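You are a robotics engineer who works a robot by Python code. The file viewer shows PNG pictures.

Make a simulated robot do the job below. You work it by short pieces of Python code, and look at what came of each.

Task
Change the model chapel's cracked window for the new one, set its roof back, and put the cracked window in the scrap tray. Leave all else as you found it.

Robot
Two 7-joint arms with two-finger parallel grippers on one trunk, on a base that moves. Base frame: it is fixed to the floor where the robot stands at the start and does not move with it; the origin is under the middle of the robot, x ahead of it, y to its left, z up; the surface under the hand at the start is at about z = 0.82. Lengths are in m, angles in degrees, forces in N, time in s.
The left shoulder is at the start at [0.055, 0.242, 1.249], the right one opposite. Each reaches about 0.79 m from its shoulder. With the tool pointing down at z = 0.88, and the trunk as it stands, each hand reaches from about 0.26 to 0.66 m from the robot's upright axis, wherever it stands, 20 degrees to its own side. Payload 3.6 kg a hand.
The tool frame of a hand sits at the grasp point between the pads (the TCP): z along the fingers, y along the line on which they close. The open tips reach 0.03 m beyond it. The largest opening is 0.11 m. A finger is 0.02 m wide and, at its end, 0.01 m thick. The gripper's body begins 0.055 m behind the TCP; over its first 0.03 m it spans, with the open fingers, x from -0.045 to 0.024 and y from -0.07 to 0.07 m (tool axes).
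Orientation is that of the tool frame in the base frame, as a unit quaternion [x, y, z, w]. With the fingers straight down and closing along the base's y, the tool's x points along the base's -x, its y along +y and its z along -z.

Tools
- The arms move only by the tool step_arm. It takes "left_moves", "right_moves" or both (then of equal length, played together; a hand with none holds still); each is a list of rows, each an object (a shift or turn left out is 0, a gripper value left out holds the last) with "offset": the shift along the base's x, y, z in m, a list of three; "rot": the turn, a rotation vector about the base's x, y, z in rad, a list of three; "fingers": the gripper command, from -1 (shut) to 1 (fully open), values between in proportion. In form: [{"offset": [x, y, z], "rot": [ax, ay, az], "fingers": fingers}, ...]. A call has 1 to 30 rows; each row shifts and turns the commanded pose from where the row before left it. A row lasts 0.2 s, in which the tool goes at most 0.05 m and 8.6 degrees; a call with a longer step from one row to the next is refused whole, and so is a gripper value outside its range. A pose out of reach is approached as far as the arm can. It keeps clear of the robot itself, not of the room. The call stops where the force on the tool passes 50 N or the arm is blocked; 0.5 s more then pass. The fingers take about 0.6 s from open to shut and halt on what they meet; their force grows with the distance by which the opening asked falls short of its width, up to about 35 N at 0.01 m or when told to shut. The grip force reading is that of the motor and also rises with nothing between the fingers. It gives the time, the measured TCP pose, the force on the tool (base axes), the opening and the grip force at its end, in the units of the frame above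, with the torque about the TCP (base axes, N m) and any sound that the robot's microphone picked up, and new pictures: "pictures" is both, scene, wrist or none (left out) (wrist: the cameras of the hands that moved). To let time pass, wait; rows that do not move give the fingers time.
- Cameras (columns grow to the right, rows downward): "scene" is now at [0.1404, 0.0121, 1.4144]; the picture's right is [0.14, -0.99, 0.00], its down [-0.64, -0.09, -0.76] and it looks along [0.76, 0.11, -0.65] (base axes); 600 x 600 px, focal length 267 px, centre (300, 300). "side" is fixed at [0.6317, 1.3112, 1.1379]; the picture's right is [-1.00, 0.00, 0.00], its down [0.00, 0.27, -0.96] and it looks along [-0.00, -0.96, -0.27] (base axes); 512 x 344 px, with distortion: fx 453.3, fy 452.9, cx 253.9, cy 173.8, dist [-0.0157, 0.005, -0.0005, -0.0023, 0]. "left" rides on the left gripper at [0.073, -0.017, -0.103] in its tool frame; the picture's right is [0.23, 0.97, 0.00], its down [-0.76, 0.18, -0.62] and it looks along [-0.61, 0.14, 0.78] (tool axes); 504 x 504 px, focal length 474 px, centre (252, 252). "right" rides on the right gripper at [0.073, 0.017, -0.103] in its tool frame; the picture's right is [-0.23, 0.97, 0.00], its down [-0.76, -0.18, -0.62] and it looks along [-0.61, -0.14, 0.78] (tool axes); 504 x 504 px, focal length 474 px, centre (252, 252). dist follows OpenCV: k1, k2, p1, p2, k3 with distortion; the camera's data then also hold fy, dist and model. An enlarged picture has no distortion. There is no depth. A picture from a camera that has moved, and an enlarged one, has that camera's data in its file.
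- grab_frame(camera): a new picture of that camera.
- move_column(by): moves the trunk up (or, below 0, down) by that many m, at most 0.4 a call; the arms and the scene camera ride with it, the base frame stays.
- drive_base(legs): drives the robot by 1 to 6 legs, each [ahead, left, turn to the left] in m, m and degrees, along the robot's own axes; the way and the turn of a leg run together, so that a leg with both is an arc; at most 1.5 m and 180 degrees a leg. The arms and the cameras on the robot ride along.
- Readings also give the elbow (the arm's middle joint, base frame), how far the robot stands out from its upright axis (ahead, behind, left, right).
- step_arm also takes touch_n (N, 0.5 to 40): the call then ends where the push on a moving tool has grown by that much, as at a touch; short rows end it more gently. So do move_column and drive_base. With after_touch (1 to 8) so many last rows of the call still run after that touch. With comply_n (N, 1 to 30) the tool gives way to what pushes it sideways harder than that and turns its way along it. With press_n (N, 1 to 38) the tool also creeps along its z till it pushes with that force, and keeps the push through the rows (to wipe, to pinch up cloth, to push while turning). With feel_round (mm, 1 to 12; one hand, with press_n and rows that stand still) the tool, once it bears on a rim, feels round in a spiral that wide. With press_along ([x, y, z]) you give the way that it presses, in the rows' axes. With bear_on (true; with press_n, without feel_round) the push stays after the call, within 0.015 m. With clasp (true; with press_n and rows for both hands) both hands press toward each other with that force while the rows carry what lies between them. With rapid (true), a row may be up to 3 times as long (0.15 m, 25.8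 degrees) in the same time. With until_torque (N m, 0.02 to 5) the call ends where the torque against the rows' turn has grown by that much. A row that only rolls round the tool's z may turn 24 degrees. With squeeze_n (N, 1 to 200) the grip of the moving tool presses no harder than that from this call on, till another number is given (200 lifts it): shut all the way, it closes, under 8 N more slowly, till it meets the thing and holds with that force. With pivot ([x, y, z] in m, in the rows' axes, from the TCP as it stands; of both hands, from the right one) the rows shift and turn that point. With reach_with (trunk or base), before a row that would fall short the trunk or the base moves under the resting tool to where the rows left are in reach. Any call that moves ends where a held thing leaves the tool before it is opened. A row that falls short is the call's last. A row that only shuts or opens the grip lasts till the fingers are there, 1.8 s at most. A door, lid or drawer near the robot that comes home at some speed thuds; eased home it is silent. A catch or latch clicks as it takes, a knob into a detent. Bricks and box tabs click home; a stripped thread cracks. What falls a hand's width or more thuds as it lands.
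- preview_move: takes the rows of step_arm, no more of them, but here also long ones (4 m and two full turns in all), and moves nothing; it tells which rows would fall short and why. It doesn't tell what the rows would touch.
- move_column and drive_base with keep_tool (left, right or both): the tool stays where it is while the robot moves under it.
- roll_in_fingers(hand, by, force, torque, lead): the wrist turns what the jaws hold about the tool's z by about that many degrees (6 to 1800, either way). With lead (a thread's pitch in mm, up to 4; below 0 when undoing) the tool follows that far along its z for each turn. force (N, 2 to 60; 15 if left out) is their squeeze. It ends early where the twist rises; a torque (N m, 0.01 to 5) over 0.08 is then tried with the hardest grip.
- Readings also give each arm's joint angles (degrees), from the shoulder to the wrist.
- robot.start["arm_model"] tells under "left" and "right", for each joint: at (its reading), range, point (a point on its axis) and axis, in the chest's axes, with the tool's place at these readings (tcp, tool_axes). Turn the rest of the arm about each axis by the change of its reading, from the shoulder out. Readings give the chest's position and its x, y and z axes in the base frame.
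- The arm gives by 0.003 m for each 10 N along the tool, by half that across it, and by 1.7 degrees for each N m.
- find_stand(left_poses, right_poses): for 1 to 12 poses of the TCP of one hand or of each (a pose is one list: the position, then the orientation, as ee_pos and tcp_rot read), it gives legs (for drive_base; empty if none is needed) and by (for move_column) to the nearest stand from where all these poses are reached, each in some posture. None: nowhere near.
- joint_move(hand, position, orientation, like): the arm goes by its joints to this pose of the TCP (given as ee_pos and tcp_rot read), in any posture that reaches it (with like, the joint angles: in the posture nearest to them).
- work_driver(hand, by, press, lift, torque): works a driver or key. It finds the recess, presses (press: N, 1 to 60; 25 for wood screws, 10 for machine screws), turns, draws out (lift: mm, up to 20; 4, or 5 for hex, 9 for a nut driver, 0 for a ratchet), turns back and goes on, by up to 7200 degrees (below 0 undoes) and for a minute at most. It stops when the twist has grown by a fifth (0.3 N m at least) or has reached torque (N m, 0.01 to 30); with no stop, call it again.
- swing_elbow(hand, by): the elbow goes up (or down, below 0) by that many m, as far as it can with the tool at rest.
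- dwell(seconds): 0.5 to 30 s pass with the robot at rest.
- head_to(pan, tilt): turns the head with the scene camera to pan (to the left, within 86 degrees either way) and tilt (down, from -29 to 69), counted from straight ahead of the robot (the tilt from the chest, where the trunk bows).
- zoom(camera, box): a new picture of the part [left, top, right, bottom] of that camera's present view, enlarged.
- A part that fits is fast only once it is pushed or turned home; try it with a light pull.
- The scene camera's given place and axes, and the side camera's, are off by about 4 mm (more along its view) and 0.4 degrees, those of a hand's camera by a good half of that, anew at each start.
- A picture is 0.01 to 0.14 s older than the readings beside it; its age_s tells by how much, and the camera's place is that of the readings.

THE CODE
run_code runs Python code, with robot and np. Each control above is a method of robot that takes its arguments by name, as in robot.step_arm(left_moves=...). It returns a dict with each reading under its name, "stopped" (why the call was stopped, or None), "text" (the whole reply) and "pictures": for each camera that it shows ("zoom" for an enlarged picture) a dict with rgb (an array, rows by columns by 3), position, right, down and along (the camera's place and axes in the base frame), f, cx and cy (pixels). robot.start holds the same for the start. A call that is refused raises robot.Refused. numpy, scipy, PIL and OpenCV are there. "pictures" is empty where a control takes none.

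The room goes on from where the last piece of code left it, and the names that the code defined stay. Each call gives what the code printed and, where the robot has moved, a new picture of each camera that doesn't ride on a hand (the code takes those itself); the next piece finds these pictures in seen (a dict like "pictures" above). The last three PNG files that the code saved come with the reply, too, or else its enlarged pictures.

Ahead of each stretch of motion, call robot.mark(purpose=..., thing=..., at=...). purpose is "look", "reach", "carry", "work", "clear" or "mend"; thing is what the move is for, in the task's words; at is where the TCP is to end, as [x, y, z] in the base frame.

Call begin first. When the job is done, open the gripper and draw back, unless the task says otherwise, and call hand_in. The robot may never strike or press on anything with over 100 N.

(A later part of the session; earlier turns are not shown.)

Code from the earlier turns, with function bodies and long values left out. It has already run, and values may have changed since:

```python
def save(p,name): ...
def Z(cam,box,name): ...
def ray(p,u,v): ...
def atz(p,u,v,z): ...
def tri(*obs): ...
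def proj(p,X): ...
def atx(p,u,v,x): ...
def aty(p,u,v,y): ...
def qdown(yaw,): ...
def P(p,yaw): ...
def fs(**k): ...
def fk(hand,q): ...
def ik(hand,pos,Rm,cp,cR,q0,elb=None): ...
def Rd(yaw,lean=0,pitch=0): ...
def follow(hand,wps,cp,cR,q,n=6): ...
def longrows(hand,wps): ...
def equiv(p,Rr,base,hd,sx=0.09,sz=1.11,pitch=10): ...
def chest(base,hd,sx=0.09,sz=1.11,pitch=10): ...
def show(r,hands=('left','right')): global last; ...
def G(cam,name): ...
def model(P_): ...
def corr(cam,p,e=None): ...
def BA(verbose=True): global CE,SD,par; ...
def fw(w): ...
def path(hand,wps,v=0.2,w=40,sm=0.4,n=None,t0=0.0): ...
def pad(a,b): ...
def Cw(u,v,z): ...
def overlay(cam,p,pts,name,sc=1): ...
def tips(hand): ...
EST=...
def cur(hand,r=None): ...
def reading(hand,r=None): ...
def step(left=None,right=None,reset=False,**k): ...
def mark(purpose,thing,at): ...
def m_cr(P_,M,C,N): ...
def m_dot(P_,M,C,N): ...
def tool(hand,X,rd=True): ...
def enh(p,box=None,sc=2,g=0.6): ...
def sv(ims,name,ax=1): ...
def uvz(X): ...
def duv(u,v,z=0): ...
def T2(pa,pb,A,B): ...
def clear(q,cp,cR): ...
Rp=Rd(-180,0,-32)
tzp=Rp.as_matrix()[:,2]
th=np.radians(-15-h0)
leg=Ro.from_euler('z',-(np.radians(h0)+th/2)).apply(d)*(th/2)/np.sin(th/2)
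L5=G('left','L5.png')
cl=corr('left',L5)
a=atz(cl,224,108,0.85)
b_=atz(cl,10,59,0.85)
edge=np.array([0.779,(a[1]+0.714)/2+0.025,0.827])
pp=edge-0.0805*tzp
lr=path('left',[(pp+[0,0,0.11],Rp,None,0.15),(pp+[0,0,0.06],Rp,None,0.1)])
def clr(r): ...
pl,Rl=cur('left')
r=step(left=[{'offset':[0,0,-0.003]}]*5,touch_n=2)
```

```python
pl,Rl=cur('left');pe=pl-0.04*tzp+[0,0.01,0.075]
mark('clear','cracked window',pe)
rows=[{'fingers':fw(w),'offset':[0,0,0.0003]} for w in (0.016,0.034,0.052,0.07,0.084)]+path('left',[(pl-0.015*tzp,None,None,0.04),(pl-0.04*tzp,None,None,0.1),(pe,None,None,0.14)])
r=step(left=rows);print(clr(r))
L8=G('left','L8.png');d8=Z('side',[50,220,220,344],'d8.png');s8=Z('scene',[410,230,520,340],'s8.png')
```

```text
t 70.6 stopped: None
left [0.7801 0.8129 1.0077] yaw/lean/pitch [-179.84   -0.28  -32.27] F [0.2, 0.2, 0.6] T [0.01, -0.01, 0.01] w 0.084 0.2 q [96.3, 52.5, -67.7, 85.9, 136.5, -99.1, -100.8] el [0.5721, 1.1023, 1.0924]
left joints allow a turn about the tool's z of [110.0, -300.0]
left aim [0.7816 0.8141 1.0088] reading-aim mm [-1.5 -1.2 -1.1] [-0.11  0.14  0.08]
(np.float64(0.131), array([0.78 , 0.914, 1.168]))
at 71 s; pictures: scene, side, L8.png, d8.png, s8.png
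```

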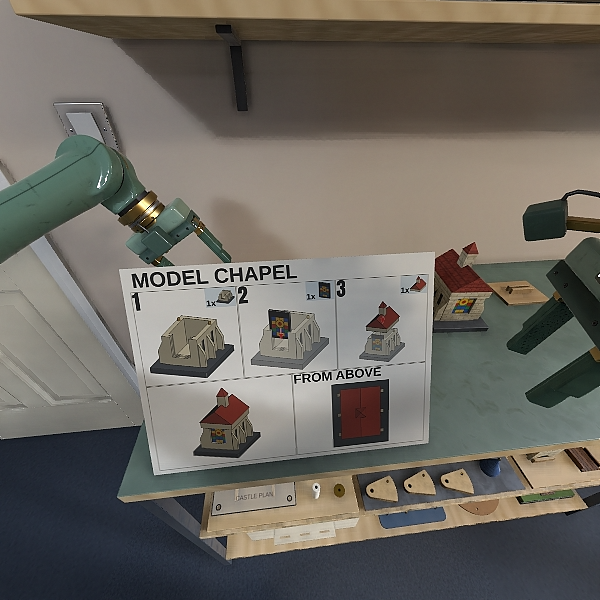

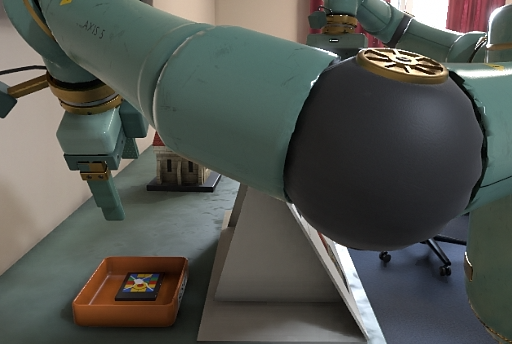

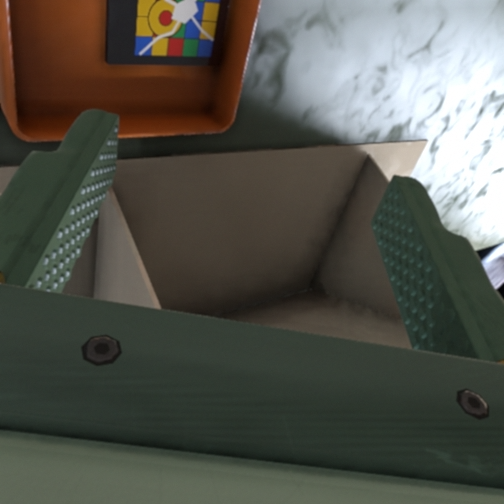

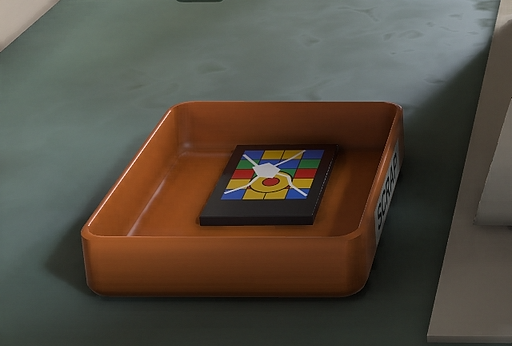

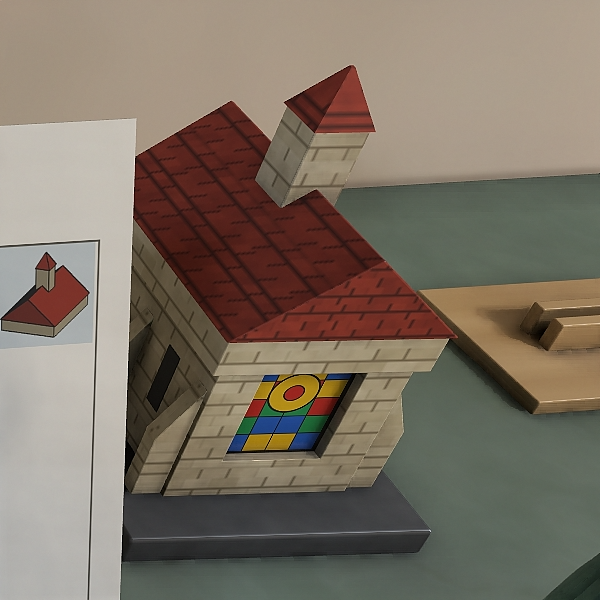

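Request:
hand_in()

```text
Handed in.
```

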